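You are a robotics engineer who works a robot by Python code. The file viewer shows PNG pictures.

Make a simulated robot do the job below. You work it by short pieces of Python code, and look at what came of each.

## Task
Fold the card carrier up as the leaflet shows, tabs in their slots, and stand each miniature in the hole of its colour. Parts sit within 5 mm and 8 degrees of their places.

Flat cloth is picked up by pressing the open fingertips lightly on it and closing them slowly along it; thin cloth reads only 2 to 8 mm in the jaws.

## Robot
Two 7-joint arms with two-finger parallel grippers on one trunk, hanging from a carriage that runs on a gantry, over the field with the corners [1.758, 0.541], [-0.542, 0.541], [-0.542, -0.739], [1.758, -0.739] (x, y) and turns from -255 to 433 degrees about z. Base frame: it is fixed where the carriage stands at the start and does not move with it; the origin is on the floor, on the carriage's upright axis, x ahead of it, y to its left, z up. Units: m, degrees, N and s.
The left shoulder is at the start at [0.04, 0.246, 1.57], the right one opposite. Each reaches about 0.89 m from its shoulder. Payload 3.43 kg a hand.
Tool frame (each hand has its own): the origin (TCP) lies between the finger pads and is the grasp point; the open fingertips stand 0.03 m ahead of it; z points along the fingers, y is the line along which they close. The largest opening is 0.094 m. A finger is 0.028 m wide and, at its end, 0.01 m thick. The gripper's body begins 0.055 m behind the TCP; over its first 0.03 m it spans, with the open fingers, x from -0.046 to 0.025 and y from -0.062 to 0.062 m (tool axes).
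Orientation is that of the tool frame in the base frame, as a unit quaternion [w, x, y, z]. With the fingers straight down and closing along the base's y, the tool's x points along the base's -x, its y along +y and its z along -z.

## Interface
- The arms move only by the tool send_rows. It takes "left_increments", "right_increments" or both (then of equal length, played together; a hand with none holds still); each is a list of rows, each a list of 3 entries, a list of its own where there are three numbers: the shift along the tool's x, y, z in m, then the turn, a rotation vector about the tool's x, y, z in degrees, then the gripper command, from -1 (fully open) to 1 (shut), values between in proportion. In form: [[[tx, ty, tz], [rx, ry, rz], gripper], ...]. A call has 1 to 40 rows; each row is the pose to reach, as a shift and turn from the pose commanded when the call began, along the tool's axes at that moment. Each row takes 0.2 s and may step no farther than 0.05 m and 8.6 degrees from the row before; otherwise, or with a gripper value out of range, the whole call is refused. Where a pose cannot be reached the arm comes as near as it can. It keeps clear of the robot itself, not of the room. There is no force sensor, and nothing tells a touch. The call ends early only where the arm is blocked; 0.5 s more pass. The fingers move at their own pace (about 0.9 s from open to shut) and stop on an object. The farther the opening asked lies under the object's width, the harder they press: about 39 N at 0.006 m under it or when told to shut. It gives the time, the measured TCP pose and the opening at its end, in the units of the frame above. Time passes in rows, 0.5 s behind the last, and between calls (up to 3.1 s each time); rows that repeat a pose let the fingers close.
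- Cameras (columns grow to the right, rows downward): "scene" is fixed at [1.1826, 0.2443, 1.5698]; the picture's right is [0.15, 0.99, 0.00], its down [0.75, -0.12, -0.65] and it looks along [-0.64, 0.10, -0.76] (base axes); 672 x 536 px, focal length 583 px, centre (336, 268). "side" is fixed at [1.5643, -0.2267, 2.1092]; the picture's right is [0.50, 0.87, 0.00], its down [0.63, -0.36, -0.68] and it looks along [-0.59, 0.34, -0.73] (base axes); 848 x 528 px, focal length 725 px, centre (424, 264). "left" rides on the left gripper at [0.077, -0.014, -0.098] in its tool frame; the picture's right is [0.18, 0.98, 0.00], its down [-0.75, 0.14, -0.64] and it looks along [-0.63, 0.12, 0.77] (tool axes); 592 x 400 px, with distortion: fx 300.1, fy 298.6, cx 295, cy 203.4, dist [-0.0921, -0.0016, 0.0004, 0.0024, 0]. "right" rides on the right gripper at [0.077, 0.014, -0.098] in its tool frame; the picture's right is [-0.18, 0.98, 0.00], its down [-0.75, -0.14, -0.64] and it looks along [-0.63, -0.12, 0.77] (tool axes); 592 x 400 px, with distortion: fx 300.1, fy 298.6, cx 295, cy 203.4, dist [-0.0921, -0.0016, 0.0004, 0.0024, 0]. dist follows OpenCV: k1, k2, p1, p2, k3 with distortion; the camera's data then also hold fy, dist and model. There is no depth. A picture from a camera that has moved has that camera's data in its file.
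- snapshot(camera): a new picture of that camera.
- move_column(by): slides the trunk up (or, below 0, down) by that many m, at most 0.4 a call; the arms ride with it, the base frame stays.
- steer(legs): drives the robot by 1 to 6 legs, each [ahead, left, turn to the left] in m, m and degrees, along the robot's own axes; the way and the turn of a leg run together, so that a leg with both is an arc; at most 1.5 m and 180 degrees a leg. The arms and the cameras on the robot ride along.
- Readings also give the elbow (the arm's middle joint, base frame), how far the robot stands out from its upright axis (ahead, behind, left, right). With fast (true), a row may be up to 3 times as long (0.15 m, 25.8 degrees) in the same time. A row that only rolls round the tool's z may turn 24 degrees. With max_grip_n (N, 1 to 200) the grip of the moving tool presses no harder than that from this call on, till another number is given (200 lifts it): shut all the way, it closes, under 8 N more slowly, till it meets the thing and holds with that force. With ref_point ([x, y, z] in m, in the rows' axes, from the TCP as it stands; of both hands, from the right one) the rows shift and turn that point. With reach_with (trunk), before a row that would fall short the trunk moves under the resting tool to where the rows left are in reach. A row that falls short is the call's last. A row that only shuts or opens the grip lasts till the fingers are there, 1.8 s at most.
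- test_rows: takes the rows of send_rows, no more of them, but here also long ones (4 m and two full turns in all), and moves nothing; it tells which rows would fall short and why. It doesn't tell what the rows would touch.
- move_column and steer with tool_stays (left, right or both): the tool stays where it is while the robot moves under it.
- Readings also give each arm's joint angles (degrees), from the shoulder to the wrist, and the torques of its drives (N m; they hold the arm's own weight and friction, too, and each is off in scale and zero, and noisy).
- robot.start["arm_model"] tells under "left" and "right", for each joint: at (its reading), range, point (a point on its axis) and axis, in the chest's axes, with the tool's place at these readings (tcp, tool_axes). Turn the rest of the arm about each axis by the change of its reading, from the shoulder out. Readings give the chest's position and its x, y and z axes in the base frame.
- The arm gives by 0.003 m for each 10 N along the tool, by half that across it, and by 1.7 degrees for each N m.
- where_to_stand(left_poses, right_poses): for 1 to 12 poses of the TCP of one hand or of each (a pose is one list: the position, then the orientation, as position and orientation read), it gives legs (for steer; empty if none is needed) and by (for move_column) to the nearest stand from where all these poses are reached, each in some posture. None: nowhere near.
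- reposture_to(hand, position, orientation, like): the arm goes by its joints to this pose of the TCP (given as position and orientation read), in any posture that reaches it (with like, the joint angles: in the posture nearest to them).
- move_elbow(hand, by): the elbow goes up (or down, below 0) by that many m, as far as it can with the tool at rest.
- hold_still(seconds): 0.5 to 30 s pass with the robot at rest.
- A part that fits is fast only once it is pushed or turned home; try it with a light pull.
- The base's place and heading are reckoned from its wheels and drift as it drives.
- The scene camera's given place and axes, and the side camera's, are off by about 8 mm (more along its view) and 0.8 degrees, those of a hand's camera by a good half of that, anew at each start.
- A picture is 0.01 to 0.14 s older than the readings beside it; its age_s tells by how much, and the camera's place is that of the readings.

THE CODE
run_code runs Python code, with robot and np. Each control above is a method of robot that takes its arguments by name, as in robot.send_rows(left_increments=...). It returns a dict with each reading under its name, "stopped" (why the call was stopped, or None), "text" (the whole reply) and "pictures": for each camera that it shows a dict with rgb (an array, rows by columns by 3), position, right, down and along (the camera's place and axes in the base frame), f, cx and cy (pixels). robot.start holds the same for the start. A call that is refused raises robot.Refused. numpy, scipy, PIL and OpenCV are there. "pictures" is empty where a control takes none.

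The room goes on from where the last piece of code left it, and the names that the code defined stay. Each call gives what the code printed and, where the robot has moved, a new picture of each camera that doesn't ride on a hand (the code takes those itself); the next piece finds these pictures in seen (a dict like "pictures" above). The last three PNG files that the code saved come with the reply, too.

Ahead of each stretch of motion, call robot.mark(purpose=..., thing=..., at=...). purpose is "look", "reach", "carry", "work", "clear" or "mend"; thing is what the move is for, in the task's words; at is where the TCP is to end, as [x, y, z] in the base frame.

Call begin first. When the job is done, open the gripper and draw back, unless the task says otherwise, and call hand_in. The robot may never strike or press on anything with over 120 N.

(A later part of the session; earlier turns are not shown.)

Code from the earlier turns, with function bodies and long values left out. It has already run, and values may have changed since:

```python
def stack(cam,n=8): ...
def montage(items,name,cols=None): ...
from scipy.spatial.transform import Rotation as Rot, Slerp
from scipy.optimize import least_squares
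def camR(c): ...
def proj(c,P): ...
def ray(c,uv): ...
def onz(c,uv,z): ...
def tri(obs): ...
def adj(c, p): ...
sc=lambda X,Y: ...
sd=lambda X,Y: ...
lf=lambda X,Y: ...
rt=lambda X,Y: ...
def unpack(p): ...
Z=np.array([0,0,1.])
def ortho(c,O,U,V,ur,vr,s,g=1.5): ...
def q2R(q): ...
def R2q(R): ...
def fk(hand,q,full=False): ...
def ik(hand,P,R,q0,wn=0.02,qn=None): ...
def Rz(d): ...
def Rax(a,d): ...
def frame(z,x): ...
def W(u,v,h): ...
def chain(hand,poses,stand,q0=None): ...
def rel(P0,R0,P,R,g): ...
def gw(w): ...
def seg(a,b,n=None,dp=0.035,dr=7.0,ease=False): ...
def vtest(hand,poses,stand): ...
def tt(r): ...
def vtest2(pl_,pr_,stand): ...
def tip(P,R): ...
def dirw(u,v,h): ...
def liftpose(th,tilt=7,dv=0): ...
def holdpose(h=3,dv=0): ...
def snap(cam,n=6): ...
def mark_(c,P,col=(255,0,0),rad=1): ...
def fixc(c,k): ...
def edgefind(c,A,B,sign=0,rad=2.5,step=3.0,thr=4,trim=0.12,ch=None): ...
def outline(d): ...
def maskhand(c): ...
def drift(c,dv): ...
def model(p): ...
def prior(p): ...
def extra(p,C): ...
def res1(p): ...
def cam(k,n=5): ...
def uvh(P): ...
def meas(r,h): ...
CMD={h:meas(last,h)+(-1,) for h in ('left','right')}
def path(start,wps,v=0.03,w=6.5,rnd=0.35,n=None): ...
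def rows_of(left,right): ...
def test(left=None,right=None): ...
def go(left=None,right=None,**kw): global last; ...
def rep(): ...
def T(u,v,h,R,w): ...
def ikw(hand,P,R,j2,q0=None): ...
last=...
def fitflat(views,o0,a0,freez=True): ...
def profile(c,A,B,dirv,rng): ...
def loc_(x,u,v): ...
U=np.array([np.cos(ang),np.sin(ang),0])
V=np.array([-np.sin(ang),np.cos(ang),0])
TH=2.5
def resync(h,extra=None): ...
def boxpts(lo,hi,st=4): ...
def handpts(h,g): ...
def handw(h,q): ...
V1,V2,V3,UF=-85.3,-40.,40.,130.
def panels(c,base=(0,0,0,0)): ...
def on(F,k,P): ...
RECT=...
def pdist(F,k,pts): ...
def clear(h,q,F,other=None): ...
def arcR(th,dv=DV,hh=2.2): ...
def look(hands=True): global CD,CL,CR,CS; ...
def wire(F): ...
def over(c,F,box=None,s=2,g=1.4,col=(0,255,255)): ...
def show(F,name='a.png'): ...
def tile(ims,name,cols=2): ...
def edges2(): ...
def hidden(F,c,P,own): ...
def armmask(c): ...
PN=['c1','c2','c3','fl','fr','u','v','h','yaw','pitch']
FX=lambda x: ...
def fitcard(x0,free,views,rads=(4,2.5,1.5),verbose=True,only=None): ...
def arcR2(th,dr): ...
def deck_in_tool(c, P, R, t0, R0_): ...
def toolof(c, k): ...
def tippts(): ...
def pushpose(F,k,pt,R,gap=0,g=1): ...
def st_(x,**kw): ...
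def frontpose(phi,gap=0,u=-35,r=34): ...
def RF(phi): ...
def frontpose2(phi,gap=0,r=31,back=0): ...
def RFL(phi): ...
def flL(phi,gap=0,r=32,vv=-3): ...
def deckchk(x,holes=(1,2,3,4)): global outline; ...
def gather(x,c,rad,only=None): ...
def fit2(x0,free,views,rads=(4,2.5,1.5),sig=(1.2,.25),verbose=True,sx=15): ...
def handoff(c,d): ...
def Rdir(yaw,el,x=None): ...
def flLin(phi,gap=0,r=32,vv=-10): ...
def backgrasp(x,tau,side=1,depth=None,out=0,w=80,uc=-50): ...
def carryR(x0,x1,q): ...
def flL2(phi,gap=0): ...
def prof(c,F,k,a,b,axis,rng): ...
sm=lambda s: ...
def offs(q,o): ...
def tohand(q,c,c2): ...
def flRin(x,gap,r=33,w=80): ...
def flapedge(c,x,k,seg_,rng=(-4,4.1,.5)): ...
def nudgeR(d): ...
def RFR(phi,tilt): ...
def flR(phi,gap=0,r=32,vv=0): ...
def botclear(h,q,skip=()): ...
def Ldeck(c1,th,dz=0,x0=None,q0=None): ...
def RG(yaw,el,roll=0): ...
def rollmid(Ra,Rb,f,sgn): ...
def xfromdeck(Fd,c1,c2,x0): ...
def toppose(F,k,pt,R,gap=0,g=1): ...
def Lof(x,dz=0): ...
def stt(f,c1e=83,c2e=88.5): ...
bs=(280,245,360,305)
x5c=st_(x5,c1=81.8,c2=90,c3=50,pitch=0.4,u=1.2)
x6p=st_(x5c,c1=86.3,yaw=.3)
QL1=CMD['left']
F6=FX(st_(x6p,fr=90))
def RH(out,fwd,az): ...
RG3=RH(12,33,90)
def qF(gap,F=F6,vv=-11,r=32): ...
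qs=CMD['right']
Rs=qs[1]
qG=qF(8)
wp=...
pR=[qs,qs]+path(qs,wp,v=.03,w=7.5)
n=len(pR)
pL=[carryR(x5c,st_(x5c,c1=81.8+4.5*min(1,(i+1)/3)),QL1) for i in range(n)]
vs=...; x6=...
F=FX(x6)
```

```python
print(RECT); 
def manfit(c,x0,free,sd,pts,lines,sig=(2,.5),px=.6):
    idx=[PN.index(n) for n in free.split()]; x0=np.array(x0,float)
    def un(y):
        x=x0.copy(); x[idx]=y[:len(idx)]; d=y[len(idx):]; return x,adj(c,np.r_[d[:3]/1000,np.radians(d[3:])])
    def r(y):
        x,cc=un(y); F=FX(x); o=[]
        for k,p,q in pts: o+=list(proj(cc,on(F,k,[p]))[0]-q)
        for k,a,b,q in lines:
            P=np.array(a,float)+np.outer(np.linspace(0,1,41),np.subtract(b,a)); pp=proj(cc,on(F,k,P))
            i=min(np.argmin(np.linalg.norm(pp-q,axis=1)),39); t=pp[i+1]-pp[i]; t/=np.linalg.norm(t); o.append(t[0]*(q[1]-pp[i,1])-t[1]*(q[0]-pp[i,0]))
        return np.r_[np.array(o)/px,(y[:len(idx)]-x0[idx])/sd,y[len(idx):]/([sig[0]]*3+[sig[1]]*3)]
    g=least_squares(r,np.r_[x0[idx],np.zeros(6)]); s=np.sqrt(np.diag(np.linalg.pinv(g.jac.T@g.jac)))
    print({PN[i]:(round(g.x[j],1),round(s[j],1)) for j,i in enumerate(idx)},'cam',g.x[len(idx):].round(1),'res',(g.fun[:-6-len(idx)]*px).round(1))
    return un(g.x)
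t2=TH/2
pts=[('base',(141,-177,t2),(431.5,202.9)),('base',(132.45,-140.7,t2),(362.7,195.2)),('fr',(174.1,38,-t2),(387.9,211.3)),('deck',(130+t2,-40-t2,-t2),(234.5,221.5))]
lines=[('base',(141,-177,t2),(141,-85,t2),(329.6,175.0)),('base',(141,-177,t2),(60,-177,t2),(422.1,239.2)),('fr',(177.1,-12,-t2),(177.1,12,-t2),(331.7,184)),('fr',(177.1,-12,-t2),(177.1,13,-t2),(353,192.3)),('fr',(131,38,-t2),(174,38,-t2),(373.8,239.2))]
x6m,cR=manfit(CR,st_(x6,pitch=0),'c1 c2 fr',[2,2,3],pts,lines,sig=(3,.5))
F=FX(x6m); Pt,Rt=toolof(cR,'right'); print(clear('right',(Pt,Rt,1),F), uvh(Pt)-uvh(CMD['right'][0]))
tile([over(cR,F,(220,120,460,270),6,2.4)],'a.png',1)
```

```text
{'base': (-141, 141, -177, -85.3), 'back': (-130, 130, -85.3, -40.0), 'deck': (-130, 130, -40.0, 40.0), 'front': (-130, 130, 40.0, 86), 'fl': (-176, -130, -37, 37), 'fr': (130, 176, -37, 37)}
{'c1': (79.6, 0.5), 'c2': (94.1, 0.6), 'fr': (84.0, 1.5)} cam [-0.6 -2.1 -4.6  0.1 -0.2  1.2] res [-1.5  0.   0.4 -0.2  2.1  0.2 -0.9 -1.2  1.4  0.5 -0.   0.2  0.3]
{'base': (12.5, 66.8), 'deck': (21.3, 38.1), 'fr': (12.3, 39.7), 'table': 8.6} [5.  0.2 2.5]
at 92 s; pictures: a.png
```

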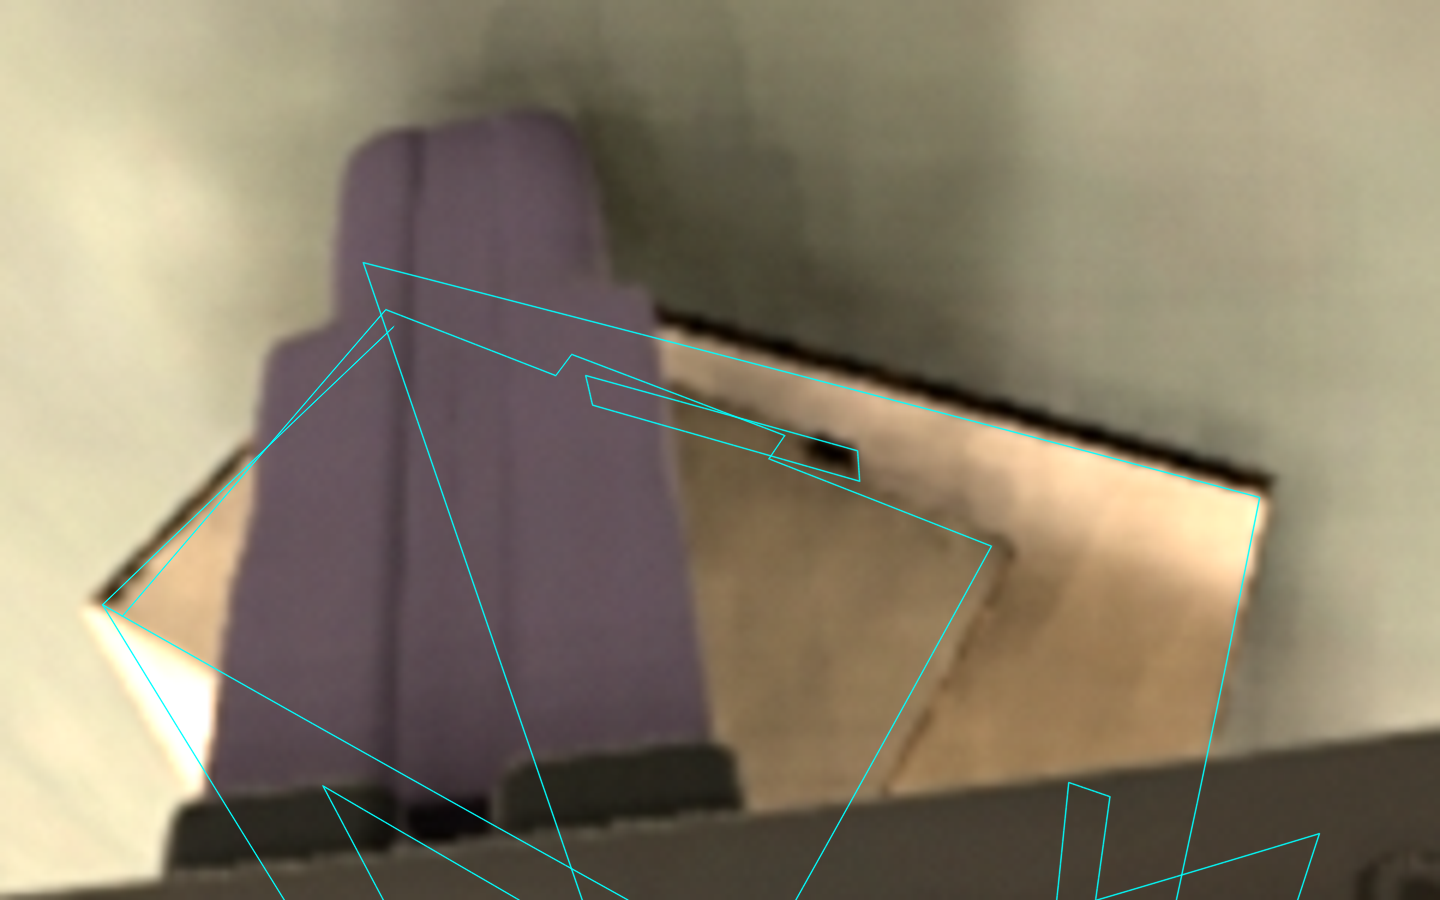

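```python
pts=[('base',(141,-177,t2),(431.5,202.9)),('base',(132.3,-140.6,t2),(362.7,195.2)),('fr',(174,35.3,-t2),(387.9,211.3)),('deck',(130+t2,-40-t2,-t2),(234.5,221.5))]
lines=[('base',(141,-177,t2),(141,-85,t2),(329.6,175.0)),('base',(141,-177,t2),(60,-177,t2),(422.1,239.2)),('fr',(177.1,-12,-t2),(177.1,12,-t2),(331.7,184)),('fr',(177.1,-12,-t2),(177.1,13,-t2),(353,192.3)),('fr',(130,37,-t2),(174,35.3,-t2),(373.8,239.2))]
for sd in ([2,2,3],[4,4,.3]):
    x6m,cR=manfit(CR,st_(x6,pitch=0),'c1 c2 fr',sd,pts,lines,sig=(3,.5))
    F=FX(x6m); Pt,Rt=toolof(cR,'right'); print(clear('right',(Pt,Rt,1),F), uvh(Pt)-uvh(CMD['right'][0]))
tile([over(cR,F,(220,120,460,270),6,2.4)],'a.png',1)
tile([over(CS,None,(260,150,370,320),7,1.6),over(CS,F,(260,150,370,320),7,1.6)],'b.png')
```

```text
{'c1': (82.4, 0.5), 'c2': (91.8, 0.6), 'fr': (85.2, 1.4)} cam [-0.8 -1.6 -2.6  0.1  0.1  0.7] res [-1.   0.2  0.  -0.4  1.1  0.  -0.4 -0.7  0.7  0.6 -0.1  0.1  0.1]
{'base': (10.9, 65.3), 'deck': (19.5, 35.4), 'front': (24.0, 35.2), 'fr': (11.3, 37.2), 'table': 7.9} [3.1 0.7 1.7]
{'c1': (82.2, 0.5), 'c2': (92.0, 0.4), 'fr': (85.3, 0.3)} cam [-1.1 -1.7 -2.6  0.1  0.2  0.8] res [-0.8  0.2  0.2 -0.3  0.9 -0.  -0.4 -0.7  0.7  0.6 -0.2  0.1  0.2]
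{'base': (11.0, 65.5), 'deck': (19.6, 35.6), 'front': (24.1, 35.4), 'fr': (11.5, 37.4), 'table': 8.0} [3.3 0.7 1.8]
at 92 s; pictures: a.png, b.png
```

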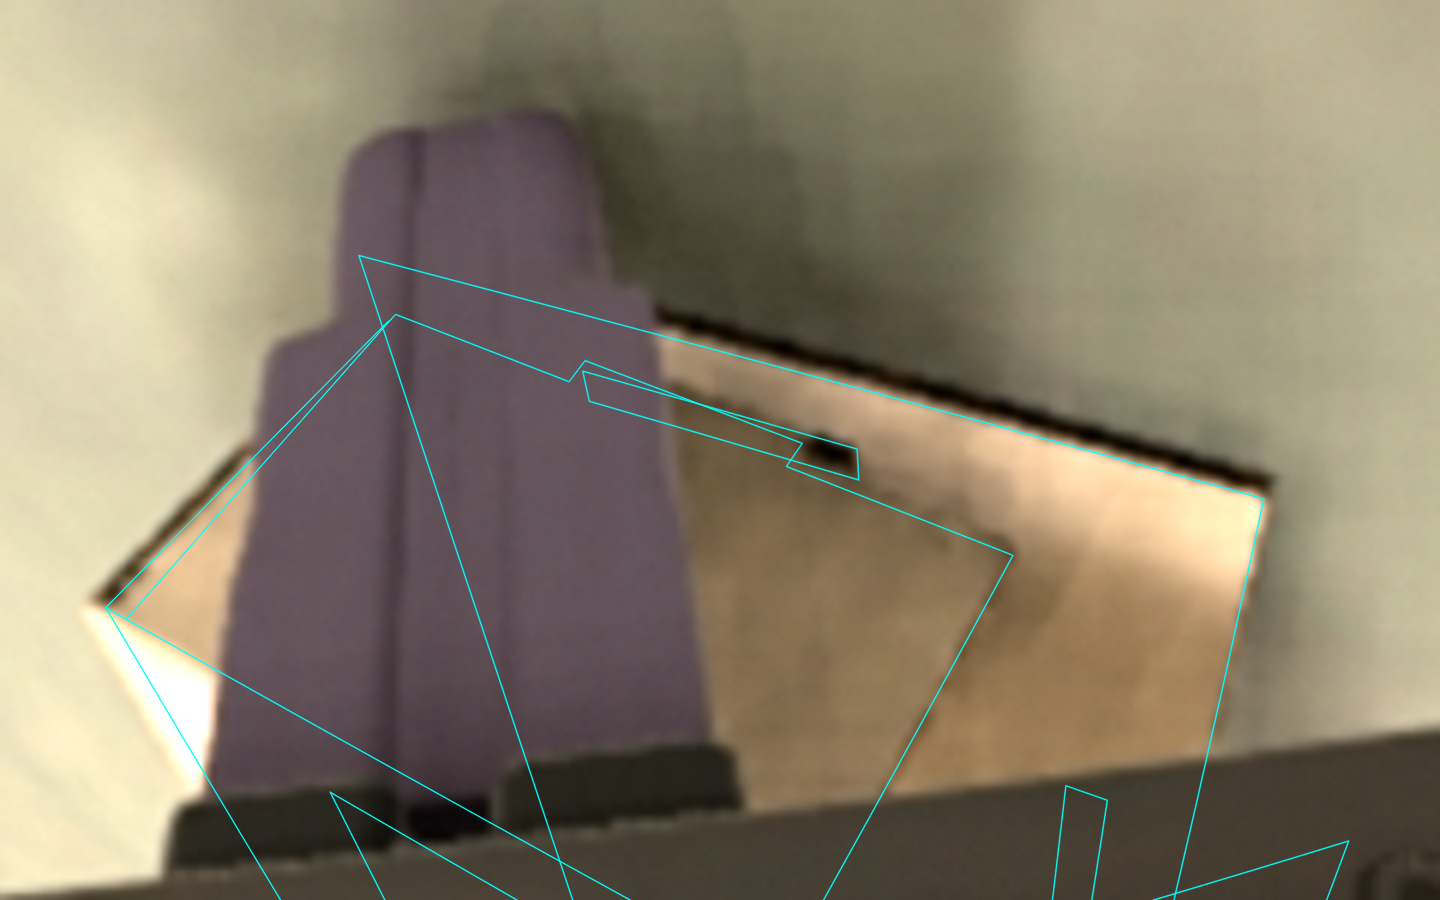

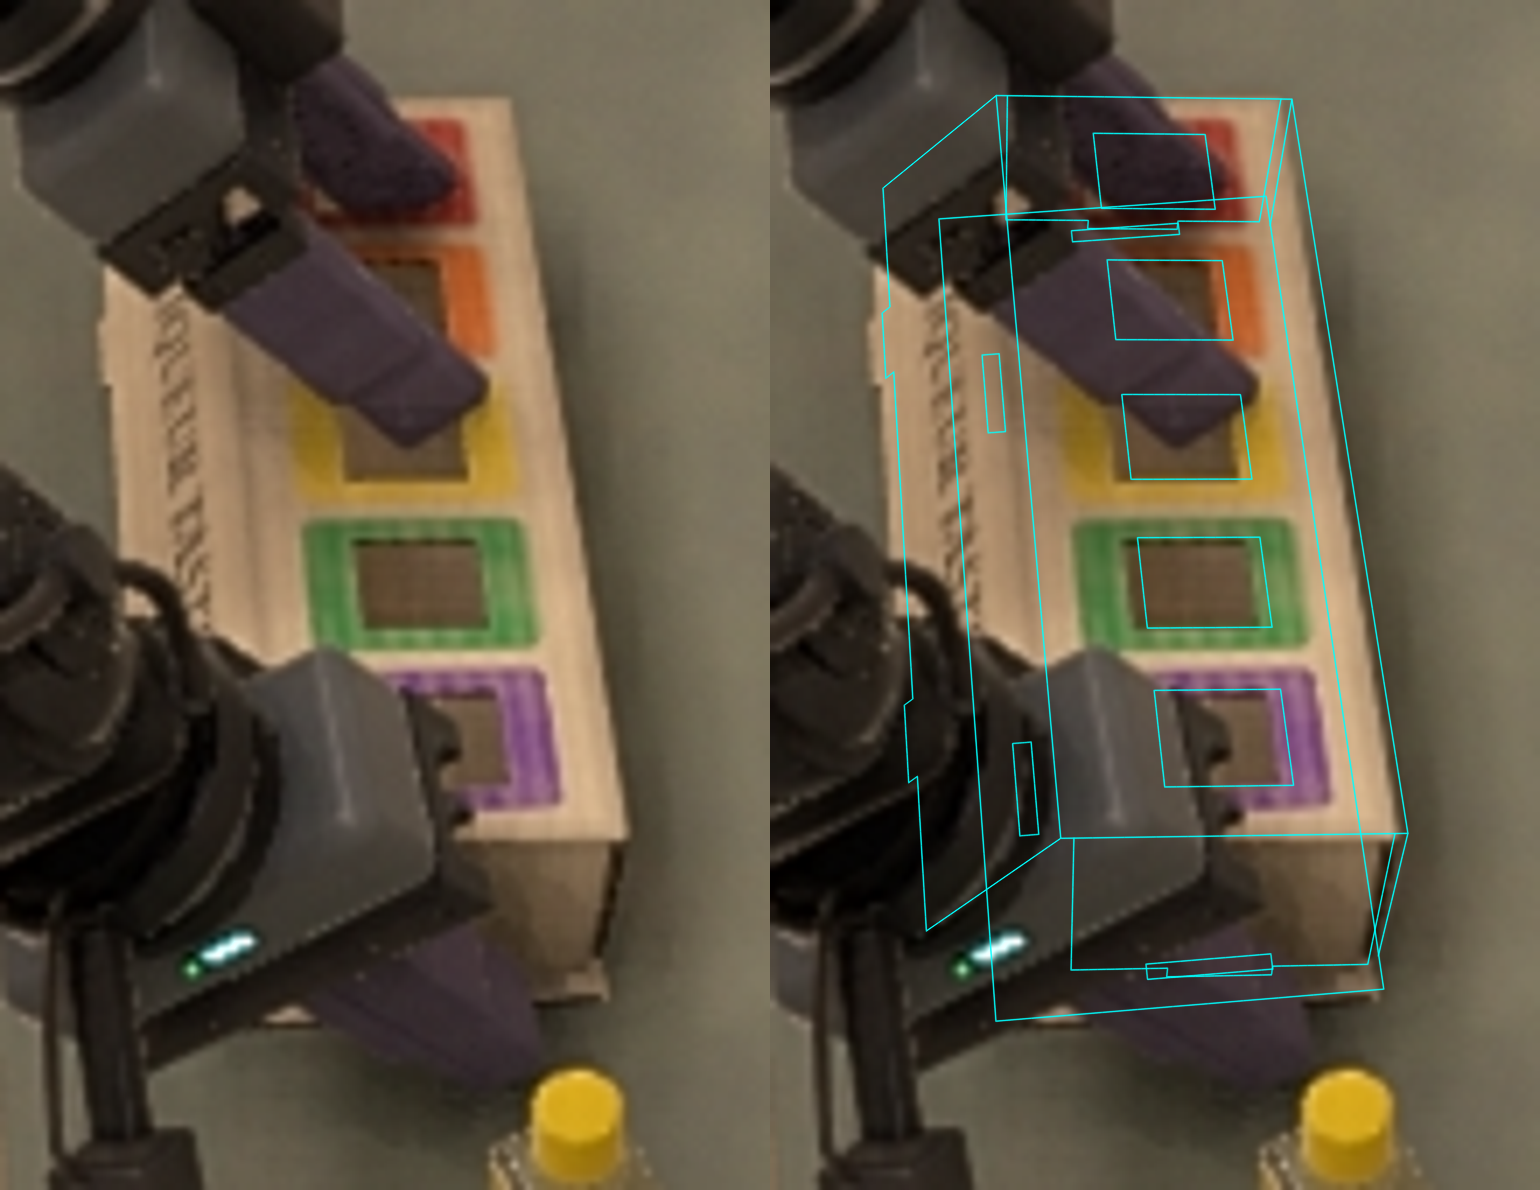

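```python
q=CMD['right']; Uc=Rz(.6)@U
rows=[(q[0]-Uc*d/1000,q[1],1) for d in (5,9.5,12,13.2)]
robot.mark(purpose='work',thing='card carrier right end flap tab',at=[float(a) for a in rows[-1][0]])
CRprev=CR
ok=go(None,rows)
look()
tile([over(CR,None,(300,130,460,240),9,3)],'b.png',1)
tile([over(CR,None,(220,100,460,270),3.3,2.4),over(cR,None,(220,100,460,270),3.3,2.4),over(CS,None,(260,150,370,320),5,1.6),over(CL,None,None,1.35,1.4)],'a.png')
```

```text
left tip [-52.  -87.3  49.4] err [-0.7 -0.3  1.2] [0.1 0.2 0.3] w 0.0682 q [54.0, 9.2, -110.3, 90.6, -39.4, -71.2, 146.7] tq [14.67, -3.86, 8.15, 3.73, 0.77, 0.32, 0.17]
right tip [145.9 -86.8  13. ] err [ 3.9  0.3 -0.8] [-0.  -0.6 -0.3] w 0.0002 q [29.6, 55.6, -91.7, 104.7, 7.1, -41.2, -1.7] tq [10.54, 2.07, 7.45, 8.09, 1.12, 2.02, -0.01]
at 93 s; pictures: scene, side, b.png, a.png
```

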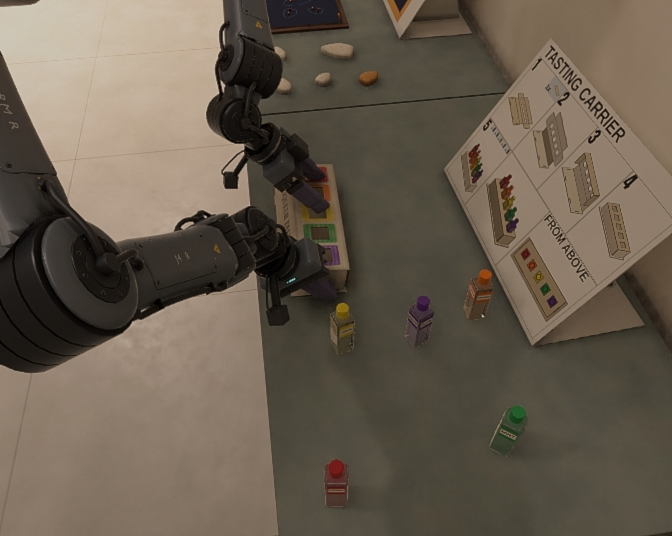

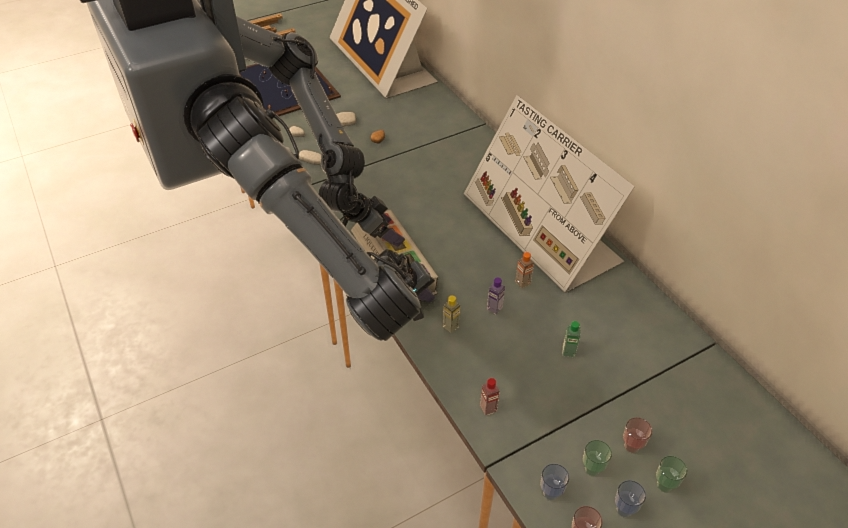

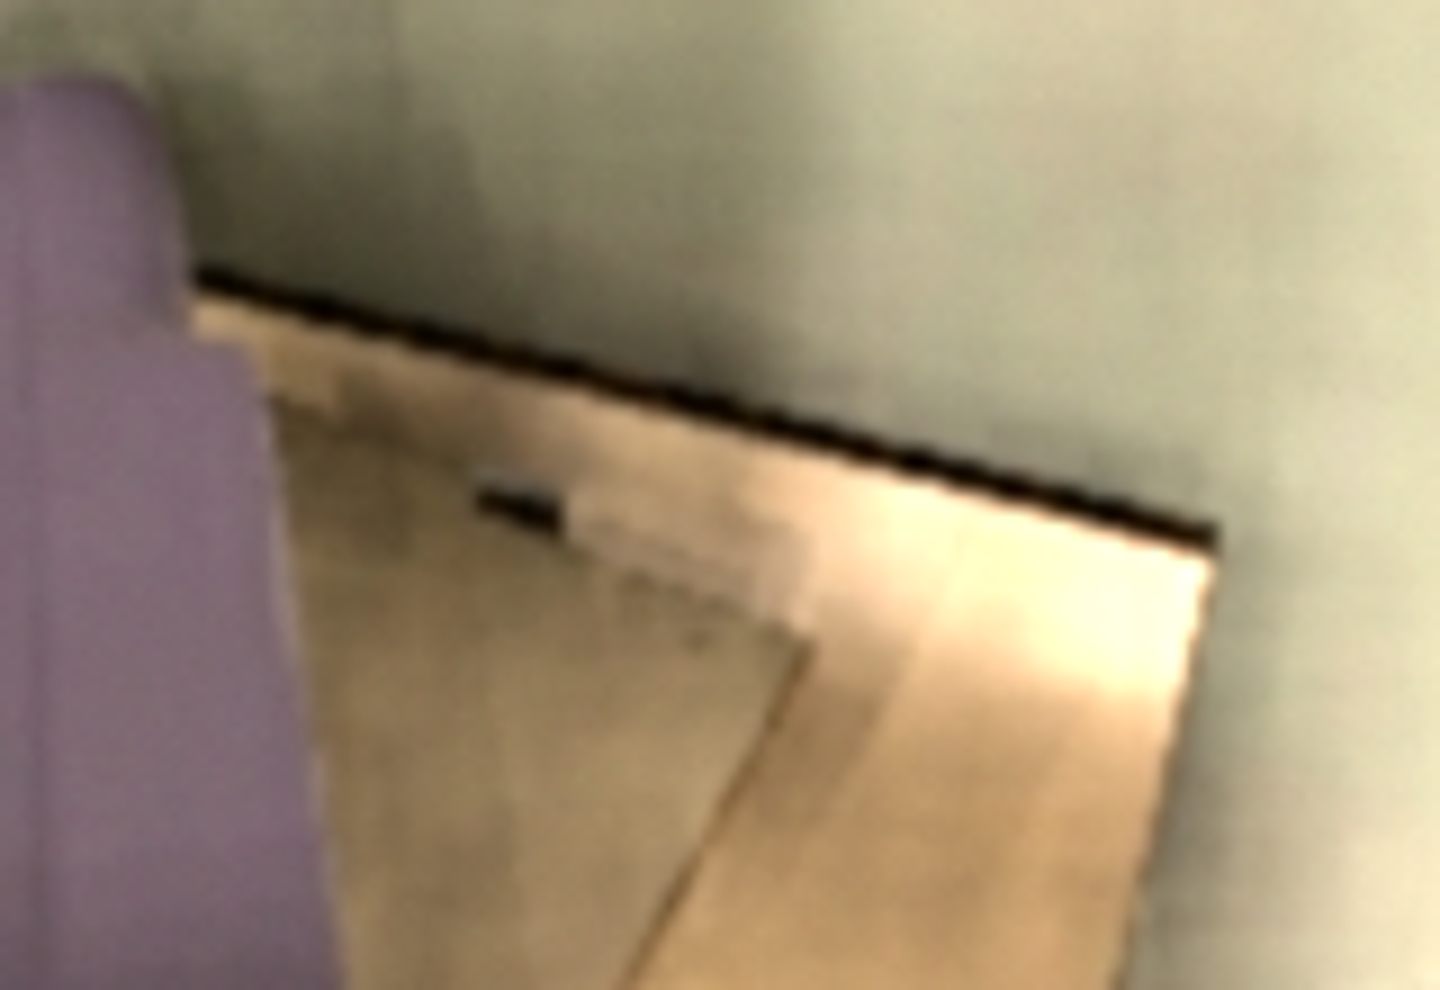

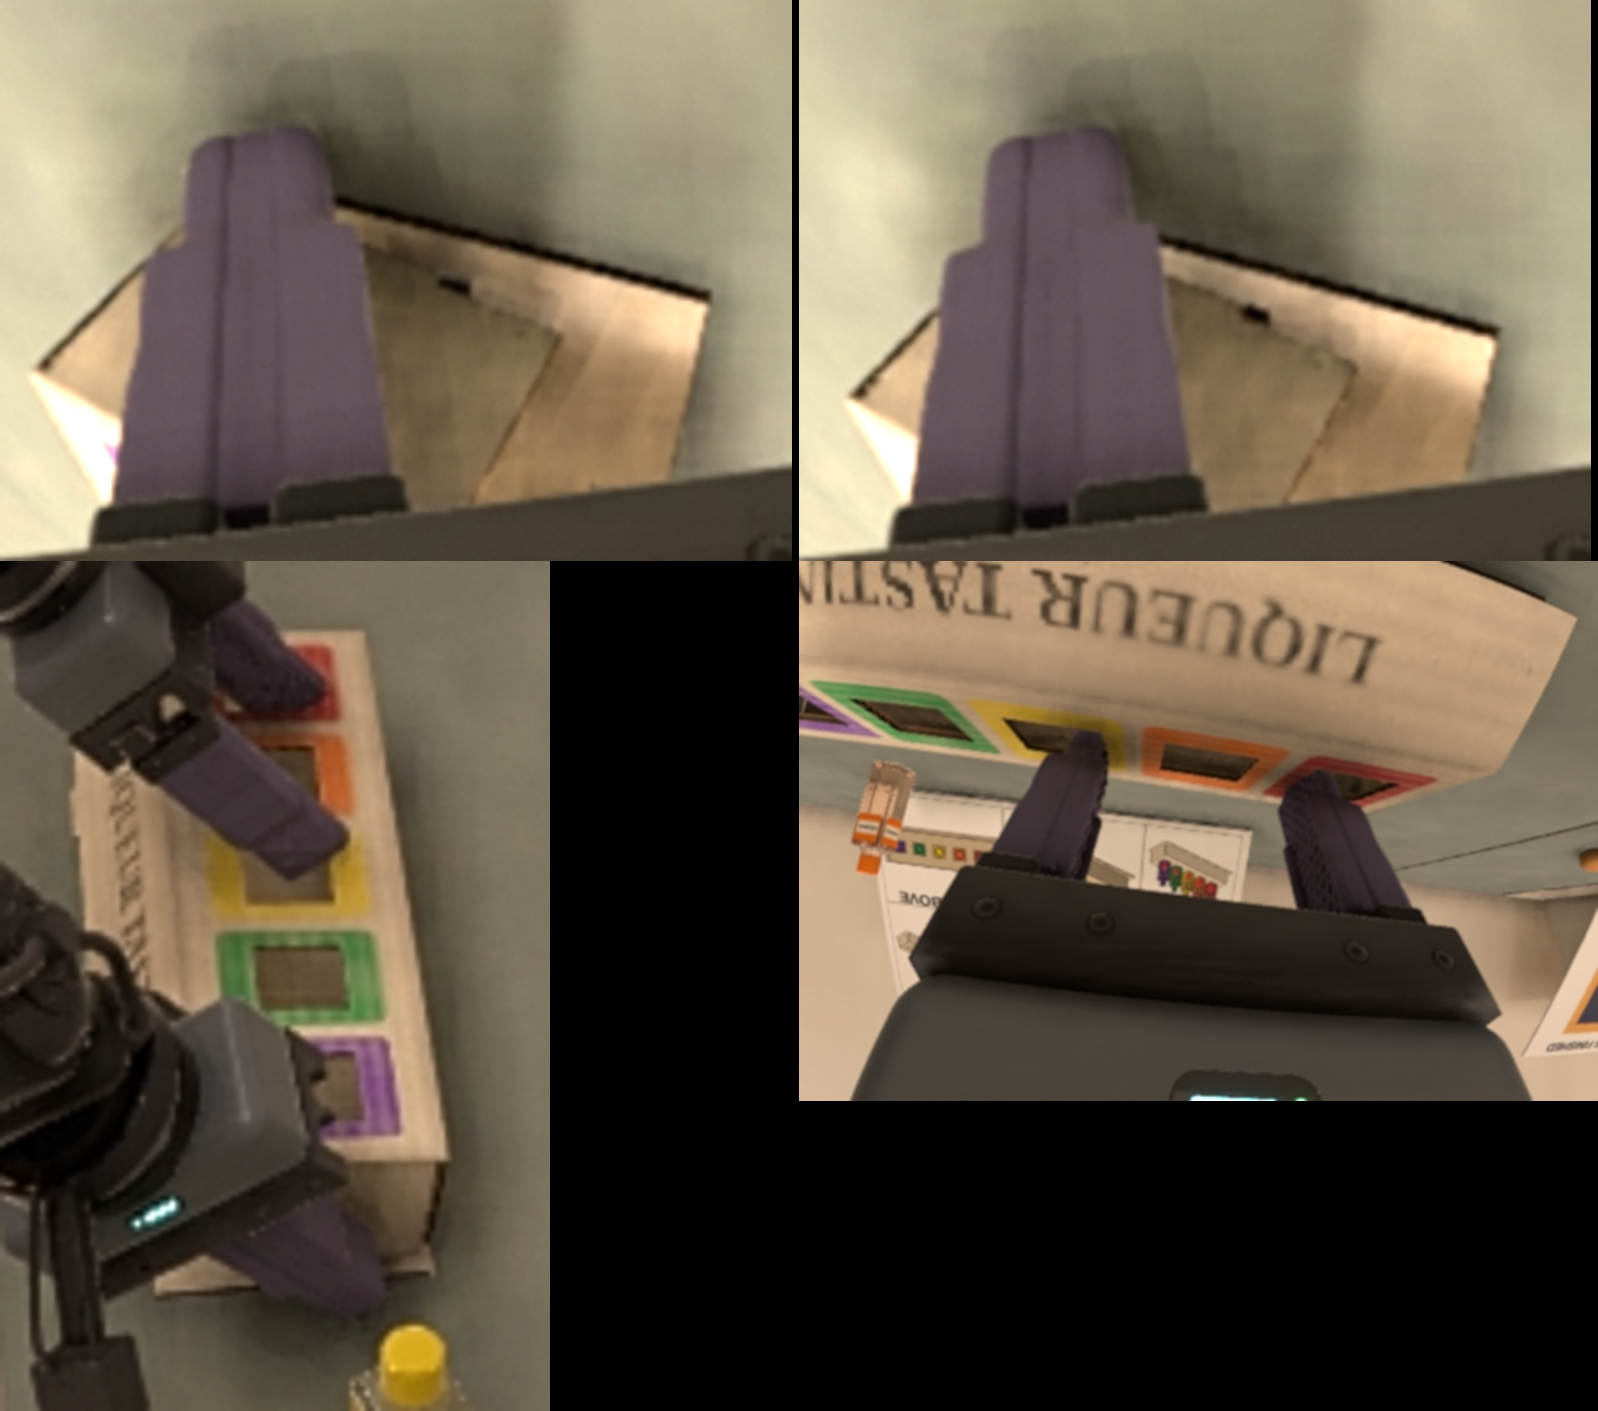

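```python
pts=[('base',(141,-177,t2),(434.7,192.4)),('base',(132.3,-140.6,t2),(363.1,186.4)),('fr',(174,35.3,-t2),(389.4,201.1)),('deck',(130+t2,-40-t2,-t2),(229.7,212.7))]
lines=[('base',(141,-177,t2),(141,-85,t2),(321.7,163.9)),('base',(141,-177,t2),(60,-177,t2),(423.9,238.9)),('fr',(177.1,-12,-t2),(177.1,12,-t2),(330.6,174.2)),('fr',(177.1,-12,-t2),(177.1,13,-t2),(352.2,183.6)),('fr',(130,37,-t2),(174,35.3,-t2),(368.9,239.4))]
for sd in ([3,3,3,2],[4,4,.3,2]):
    x7m,cR7=manfit(CR,st_(x6m,pitch=0),'c1 c2 fr pitch',sd,pts,lines,sig=(3,.4))
    F=FX(x7m); Pt,Rt=toolof(cR7,'right'); print(clear('right',(Pt,Rt,1),F), uvh(Pt)-uvh(CMD['right'][0]))
x7,vs,corr=fit2(st_(x6m,pitch=1.5,v=22.5,u=0),'c1 c2 c3 u v yaw pitch',[CS,CD],rads=(2.5,1.5),sx=3)
F=FX(x7)
tile([over(CS,None,bs,10,1.7),over(CS,F,bs,10,1.7),over(cR7,FX(x7m),(220,100,460,270),3.3,2.4),over(CD,F,(340,200,450,315),5,1.4)],'a.png')
```

```text
{'c1': (81.6, 0.5), 'c2': (92.6, 0.6), 'fr': (85.5, 1.3), 'pitch': (0.8, 0.6)} cam [-1.6 -2.1 -3.9  0.1 -0.   0. ] res [-0.4  0.2  0.3 -0.6  0.4  0.2 -0.4 -0.1  0.5  0.2 -0.7  0.9  0.2]
{'base': (9.4, 64.1), 'back': (22.7, 80.1), 'deck': (11.3, 30.6), 'front': (15.7, 30.5), 'fr': (3.8, 31.9), 'table': 9.3} [8.1 0.8 2.9]
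{'c1': (81.6, 0.5), 'c2': (92.6, 0.4), 'fr': (85.3, 0.3), 'pitch': (0.8, 0.6)} cam [-1.7 -2.1 -3.9  0.1 -0.   0. ] res [-0.4  0.2  0.4 -0.5  0.4  0.3 -0.4 -0.1  0.5  0.2 -0.7  1.   0.2]
{'base': (9.4, 64.1), 'back': (22.7, 80.1), 'deck': (11.4, 30.5), 'front': (15.7, 30.4), 'fr': (3.7, 31.9), 'table': 9.4} [8.1 0.8 3. ]
{'c1': (82.8, 1.9), 'c2': (92.2, 1.9), 'c3': (49.0, 1.8), 'u': (-0.7, 0.6), 'v': (21.8, 1.5), 'yaw': (0.7, 0.3), 'pitch': (0.4, 0.7)} cost/pt 0.04 cam []
at 93 s; pictures: a.png
```

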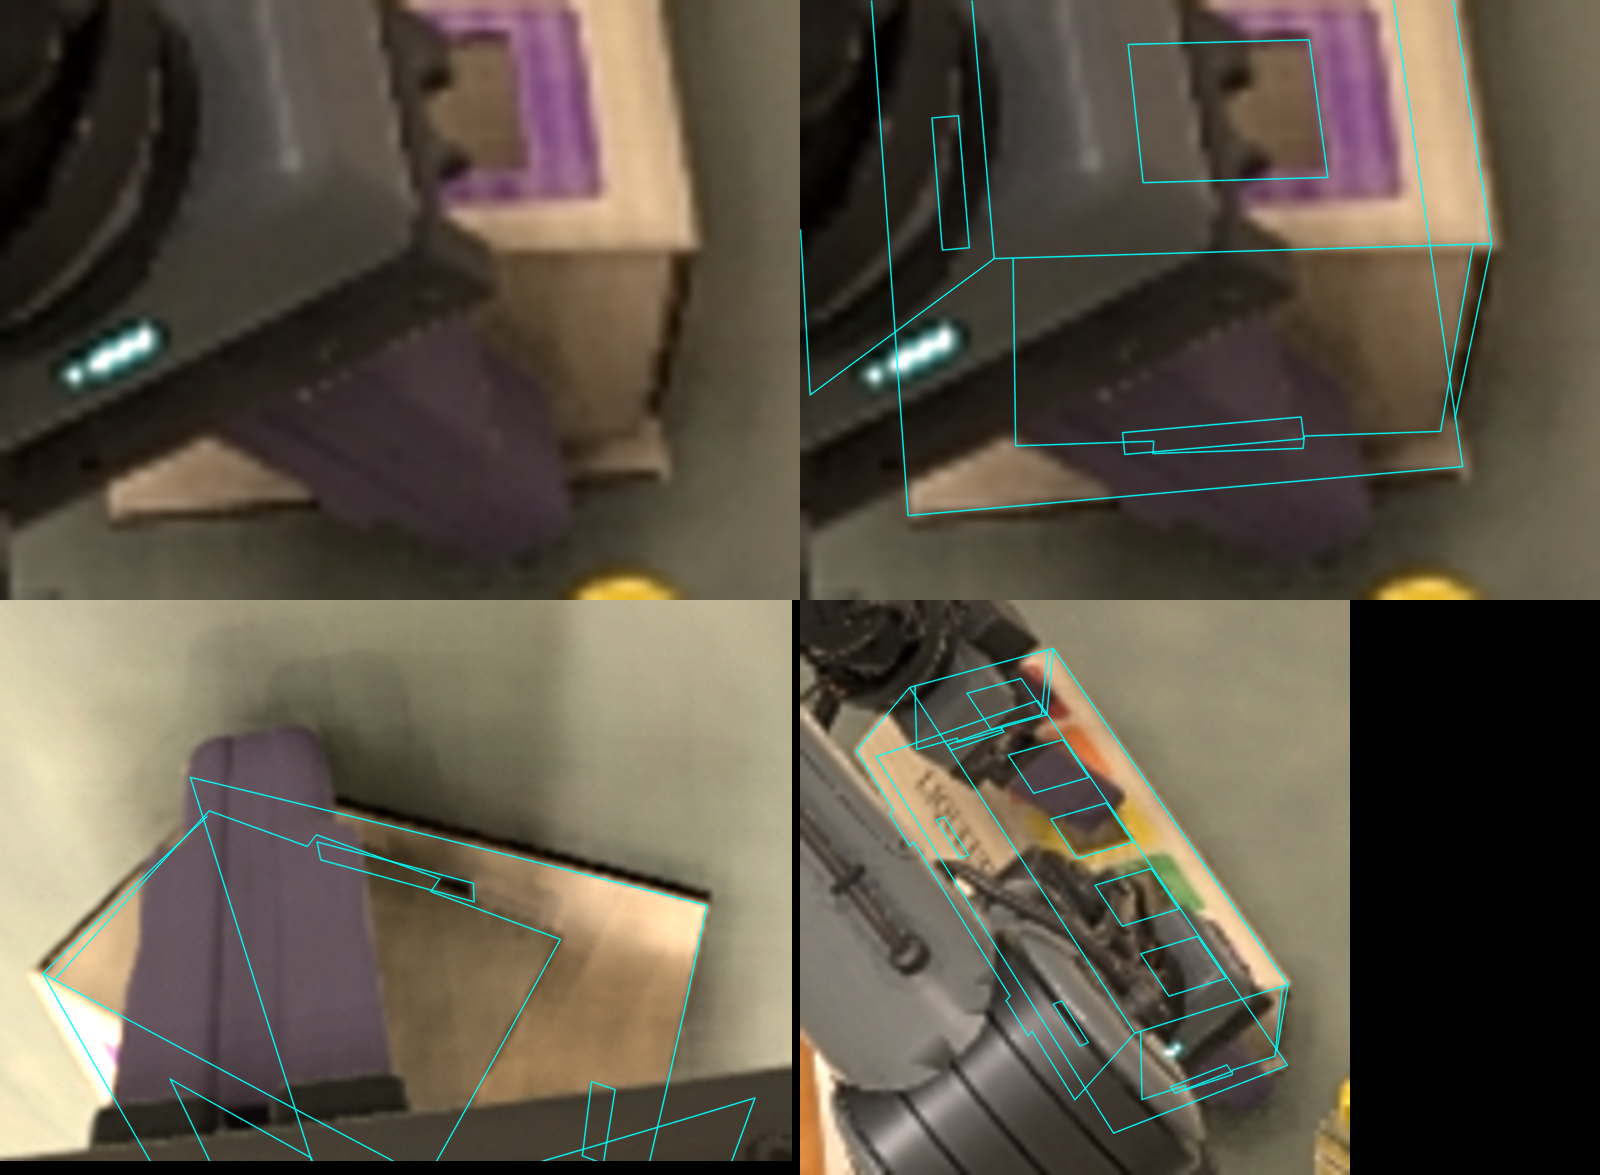

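```python
def jac(hand,q):
    Rc=np.array(last['chest axes']).T; p0,R0=fk(hand,np.array(q,float))[:2]; t0=p0+R0[:,2]*.03; J=[]
    B=np.c_[U,V,Z].T@Rc
    for i in range(7):
        qq=np.array(q,float); qq[i]+=.01; p,R=fk(hand,qq)[:2]
        J.append(np.r_[B@((p+R[:,2]*.03-t0)/np.radians(.01)),B@Rot.from_matrix(R@R0.T).as_rotvec()/np.radians(.01)])
    return np.array(J).T
np.set_printoptions(suppress=True,precision=2)
for h,t0,t1 in [('left',[13.58,-2.38,8.11,2.39,0.02,-0.41,0.1],[14.67,-3.86,8.15,3.73,0.77,0.32,0.17]),('right',[10.04,6.9,6.75,5.19,1.73,0.41,-0.11],[10.54,2.07,7.45,8.09,1.12,2.02,-0.01])]:
    J=jac(h,last[h+'_joint angles']); d=np.subtract(t1,t0); w=np.array([1,1,1,1.5,4,4,4])
    f=np.linalg.lstsq(J[:3].T*w[:,None],d*w,rcond=None)[0]; print(h,'force put on by the arm',f,'res',d-J[:3].T@f)
    print(J[:3])
```

```text
left force put on by the arm [ 4.83  1.33 -1.61] res [ 1.09  1.09 -0.93  0.55  0.14  0.14  0.07]
[[-0.03 -0.64  0.22  0.3   0.12  0.12 -0.  ]
 [ 0.56  0.19  0.26 -0.32  0.07 -0.14 -0.  ]
 [ 0.37 -0.16  0.28  0.15  0.05 -0.11  0.  ]]
right force put on by the arm [-7.69  0.56 -2.71] res [ 0.86  0.42  1.06  0.06 -0.32  0.04  0.1 ]
[[-0.03  0.69 -0.02 -0.47  0.01 -0.22  0.  ]
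 [ 0.6   0.05  0.5  -0.17  0.2  -0.01  0.  ]
 [ 0.35 -0.02  0.3   0.24  0.13  0.03  0.  ]]
at 93 s; pictures: none, as the robot has not moved
```

```python
x7c=st_(x7,c1=82,c2=92.3,pitch=.6,c3=50)
QL2=CMD['left']
def Lto(xfrom,xto,q0,dz=0): P,R,g=carryR(xfrom,xto,q0); return (P+Z*dz/1000,R,g)
x7t=st_(x7c,c1=83.4,c2=90,pitch=0)
qL=Lto(x7c,x7t,QL2,0.6); print(uvh(qL[0])-uvh(QL2[0]))
ok=go(path(QL2,[qL],n=3),None)
look()
tile([over(CR,None,(300,130,460,240),9,3)],'b.png',1)
tile([over(CR,None,(220,100,460,270),3.3,2.4),over(cR7,None,(220,100,460,270),3.3,2.4),over(CS,None,bs,10,1.7),over(CL,None,None,1.35,1.4)],'a.png')
```

```text
[0.  0.1 1. ]
left tip [-51.8 -87.1  50.5] err [-0.6  0.2  1.7] [0.6 0.2 0.3] w 0.0682 q [53.3, 9.5, -108.5, 90.4, -40.8, -70.6, 146.3] tq [13.7, -3.16, 7.34, 3.85, 0.41, 0.45, 0.28]
right tip [140.4 -87.3  13.9] err [-1.3 -0.2  0. ] [ 0.1 -0.1 -0.1] w 0.0002 q [29.6, 55.4, -91.7, 104.7, 7.0, -40.9, -1.6] tq [10.39, 7.27, 7.25, 4.84, 1.45, 0.46, -0.05]
at 94 s; pictures: scene, side, b.png, a.png
```

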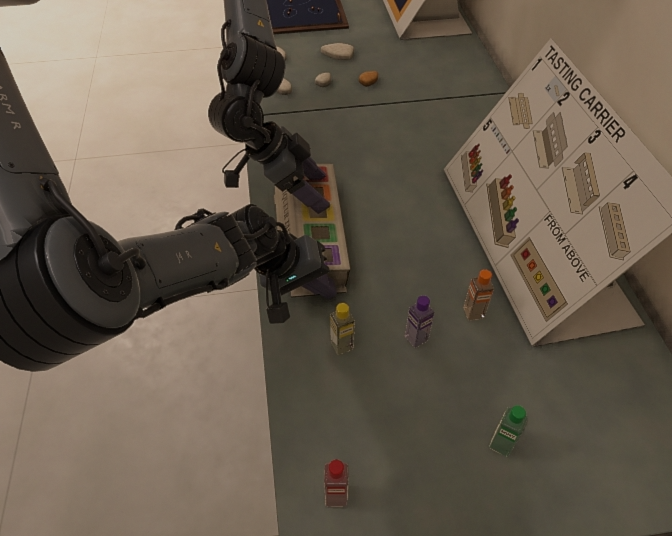

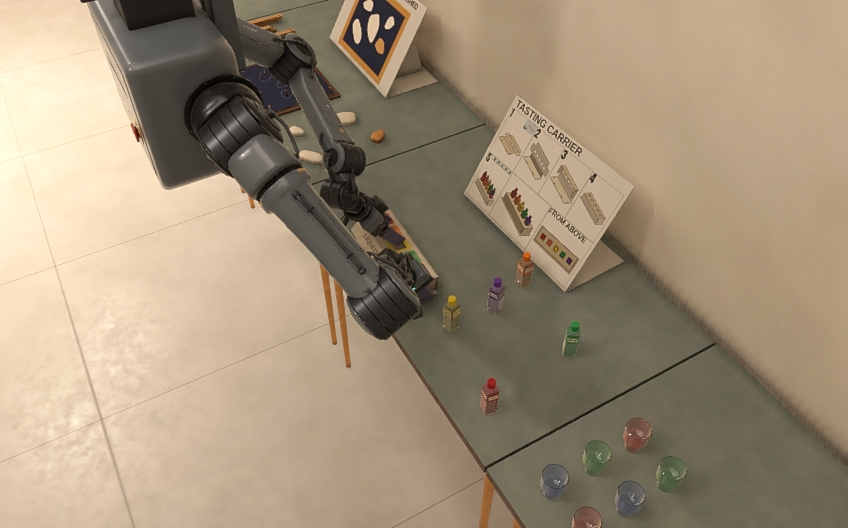

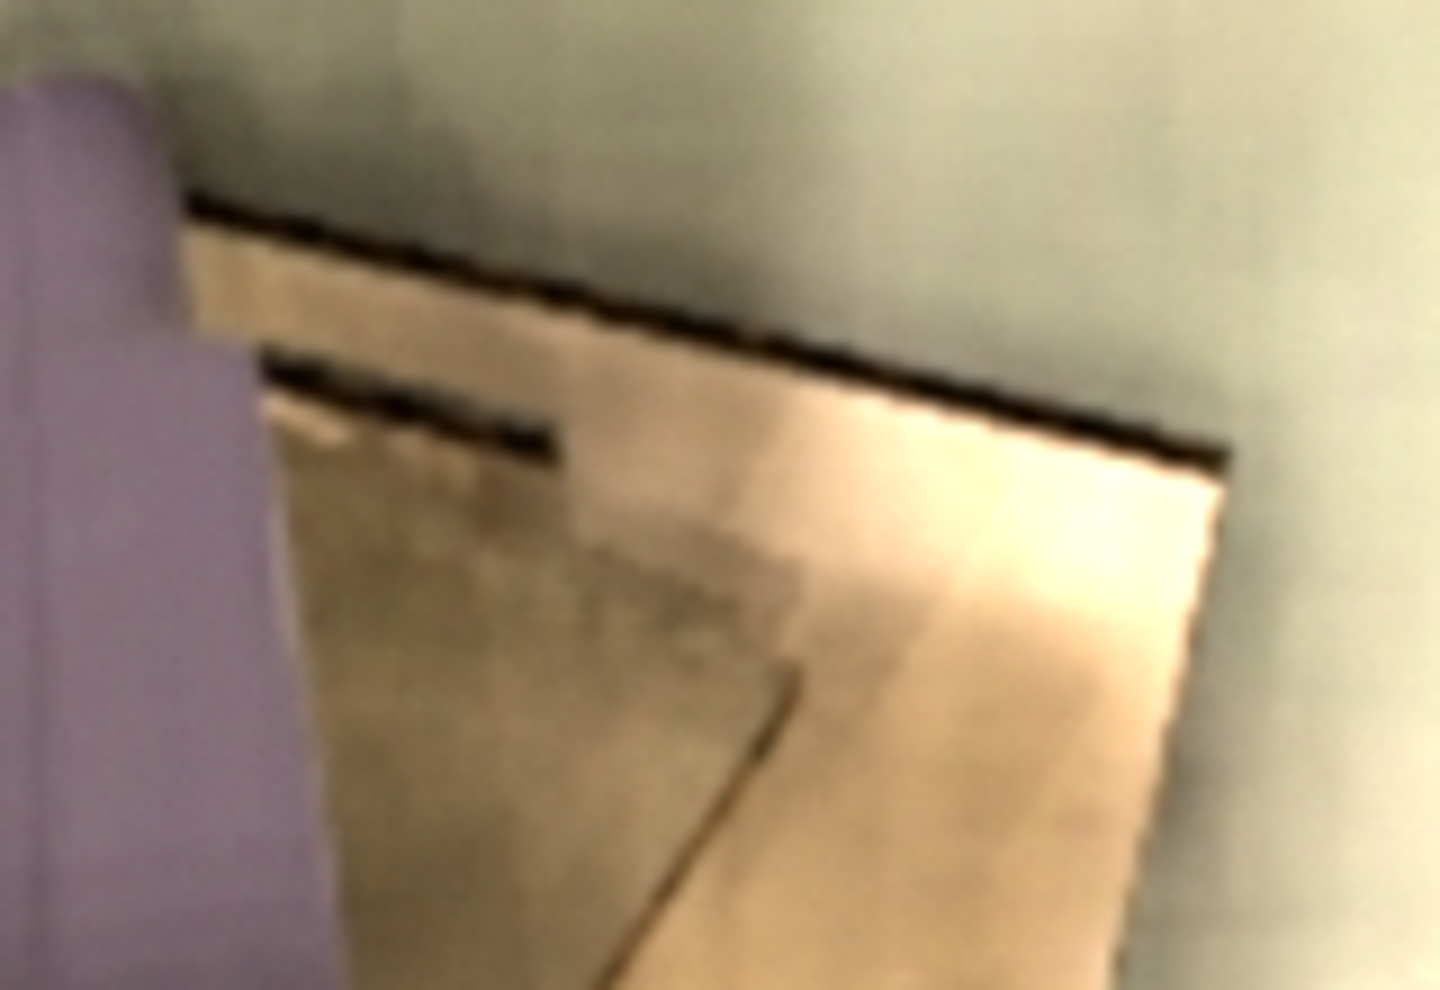

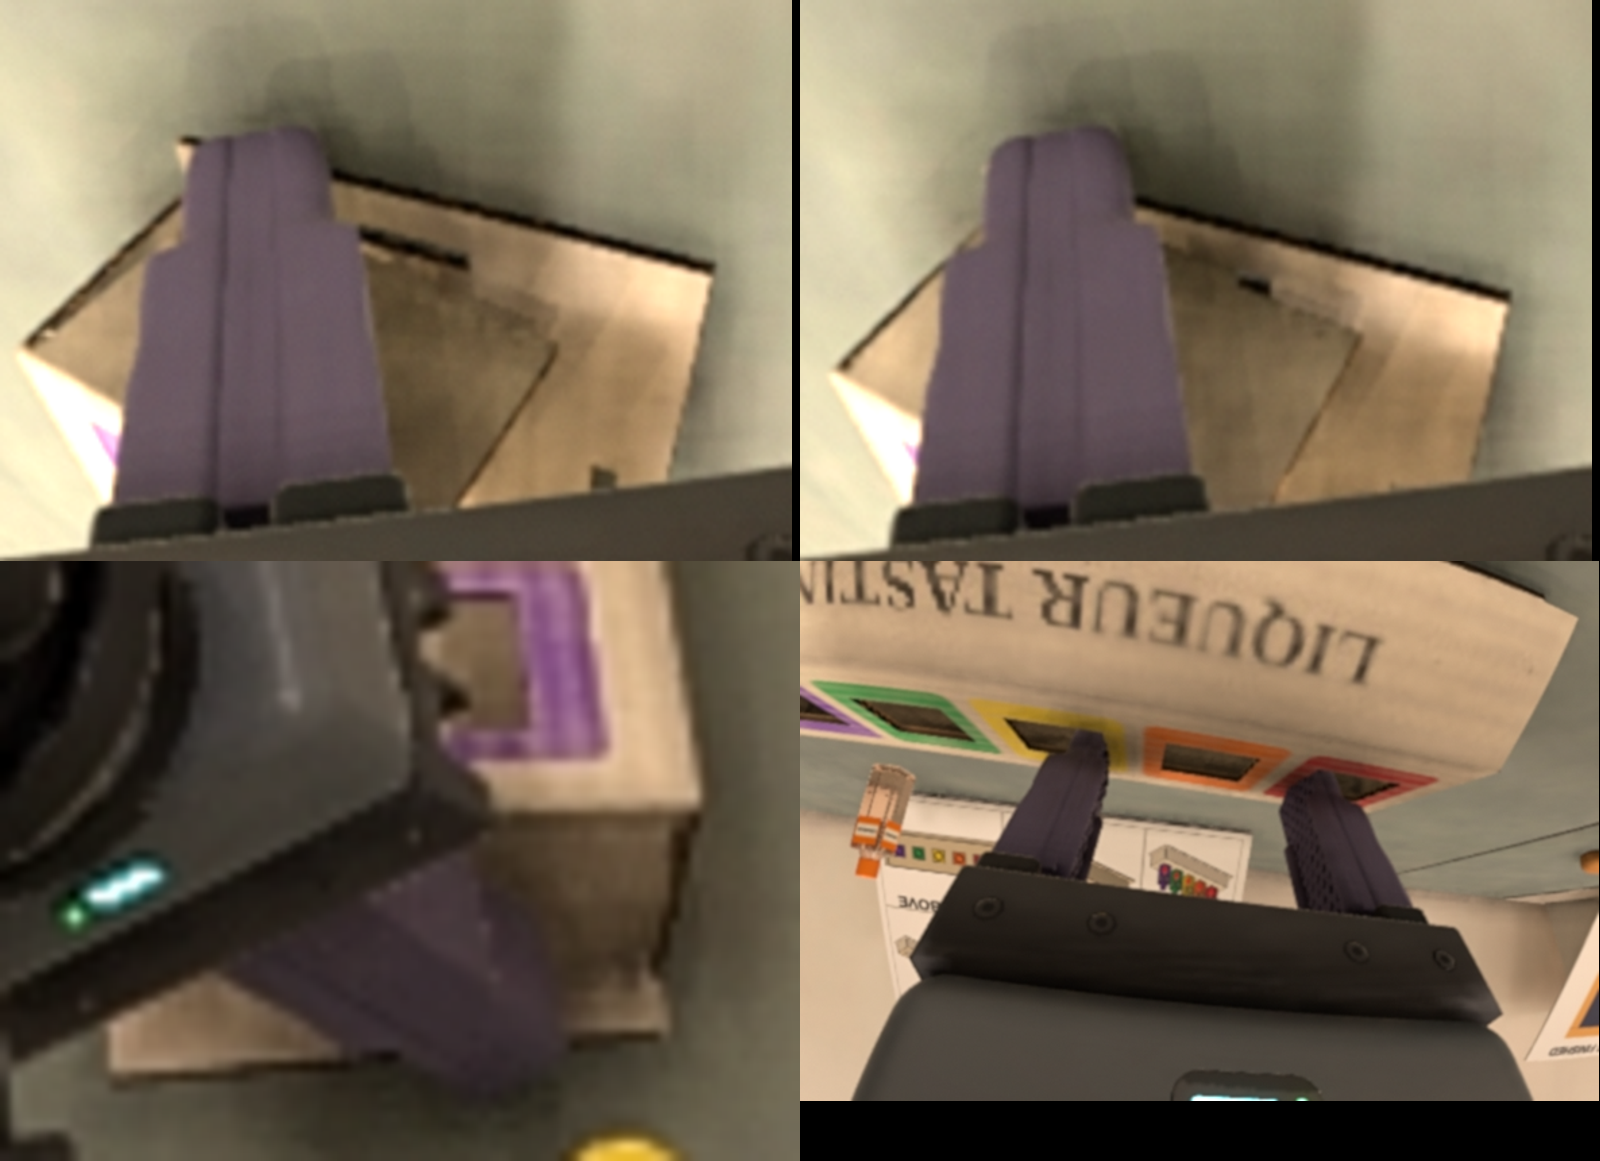

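```python
pts=[('base',(141,-177,t2),(435.8,183.9)),('base',(132.3,-140.6,t2),(362.6,177.2)),('base',(127.8,-140.6,t2),(362.2,182.2)),('fr',(174,35.3,-t2),(388.3,204.2)),('deck',(130+t2,-40-t2,-t2),(225.5,205.5))]
lines=[('base',(141,-177,t2),(141,-85,t2),(320.6,155.6)),('base',(141,-177,t2),(60,-177,t2),(423.7,238.9)),('fr',(177.1,-14,-t2),(177.1,12,-t2),(330.6,176.9)),('fr',(177.1,-12,-t2),(177.1,13,-t2),(338.3,179.7)),('fr',(130,37,-t2),(174,35.3,-t2),(366.4,239.4))]
for sd in ([3,3,5,1],):
    x8m,cR8=manfit(CR,st_(x7m,pitch=0,fr=94),'c1 c2 fr pitch',sd,pts,lines,sig=(3,.4))
    F=FX(x8m); Pt,Rt=toolof(cR8,'right'); print(clear('right',(Pt,Rt,1),F), uvh(Pt)-uvh(CMD['right'][0]))
def tabpos(x,k):
    F=FX(x); R,t=F['base']; P={'fr':[(177.1,-12.5,0),(177.1,12.5,0)],'fl':[(-177.1,-12.5,0),(-177.1,12.5,0)],'front':[(-70,87.1,0),(70,87.1,0)]}[k]
    return ((on(F,k,P)-t)@R*1000).round(1)
print(tabpos(x8m,'fr'),tabpos(x7m,'fr'))
tile([over(cR8,F,(220,100,460,270),6,2.4)],'a.png',1)
```

```text
{'c1': (81.5, 0.5), 'c2': (92.0, 0.6), 'fr': (95.3, 1.1), 'pitch': (0.5, 0.5)} cam [-0.8 -2.4 -3.1 -0.1 -0.2  0.3] res [-0.3 -0.4 -0.1  0.1  0.6  0.8  1.  -0.1 -0.5 -0.3  0.  -0.3 -0.1 -0.2
  0.4]
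{'base': (8.5, 63.0), 'back': (21.7, 79.6), 'deck': (5.5, 26.8), 'front': (10.0, 26.6), 'fr': (3.0, 28.7), 'table': 8.7} [2.  0.6 2.4]
[[ 125.6 -111.2    1.3]
 [ 125.6 -136.1    4.1]] [[ 133.9 -110.8    0.9]
 [ 133.9 -135.7    3.4]]
at 94 s; pictures: a.png
```

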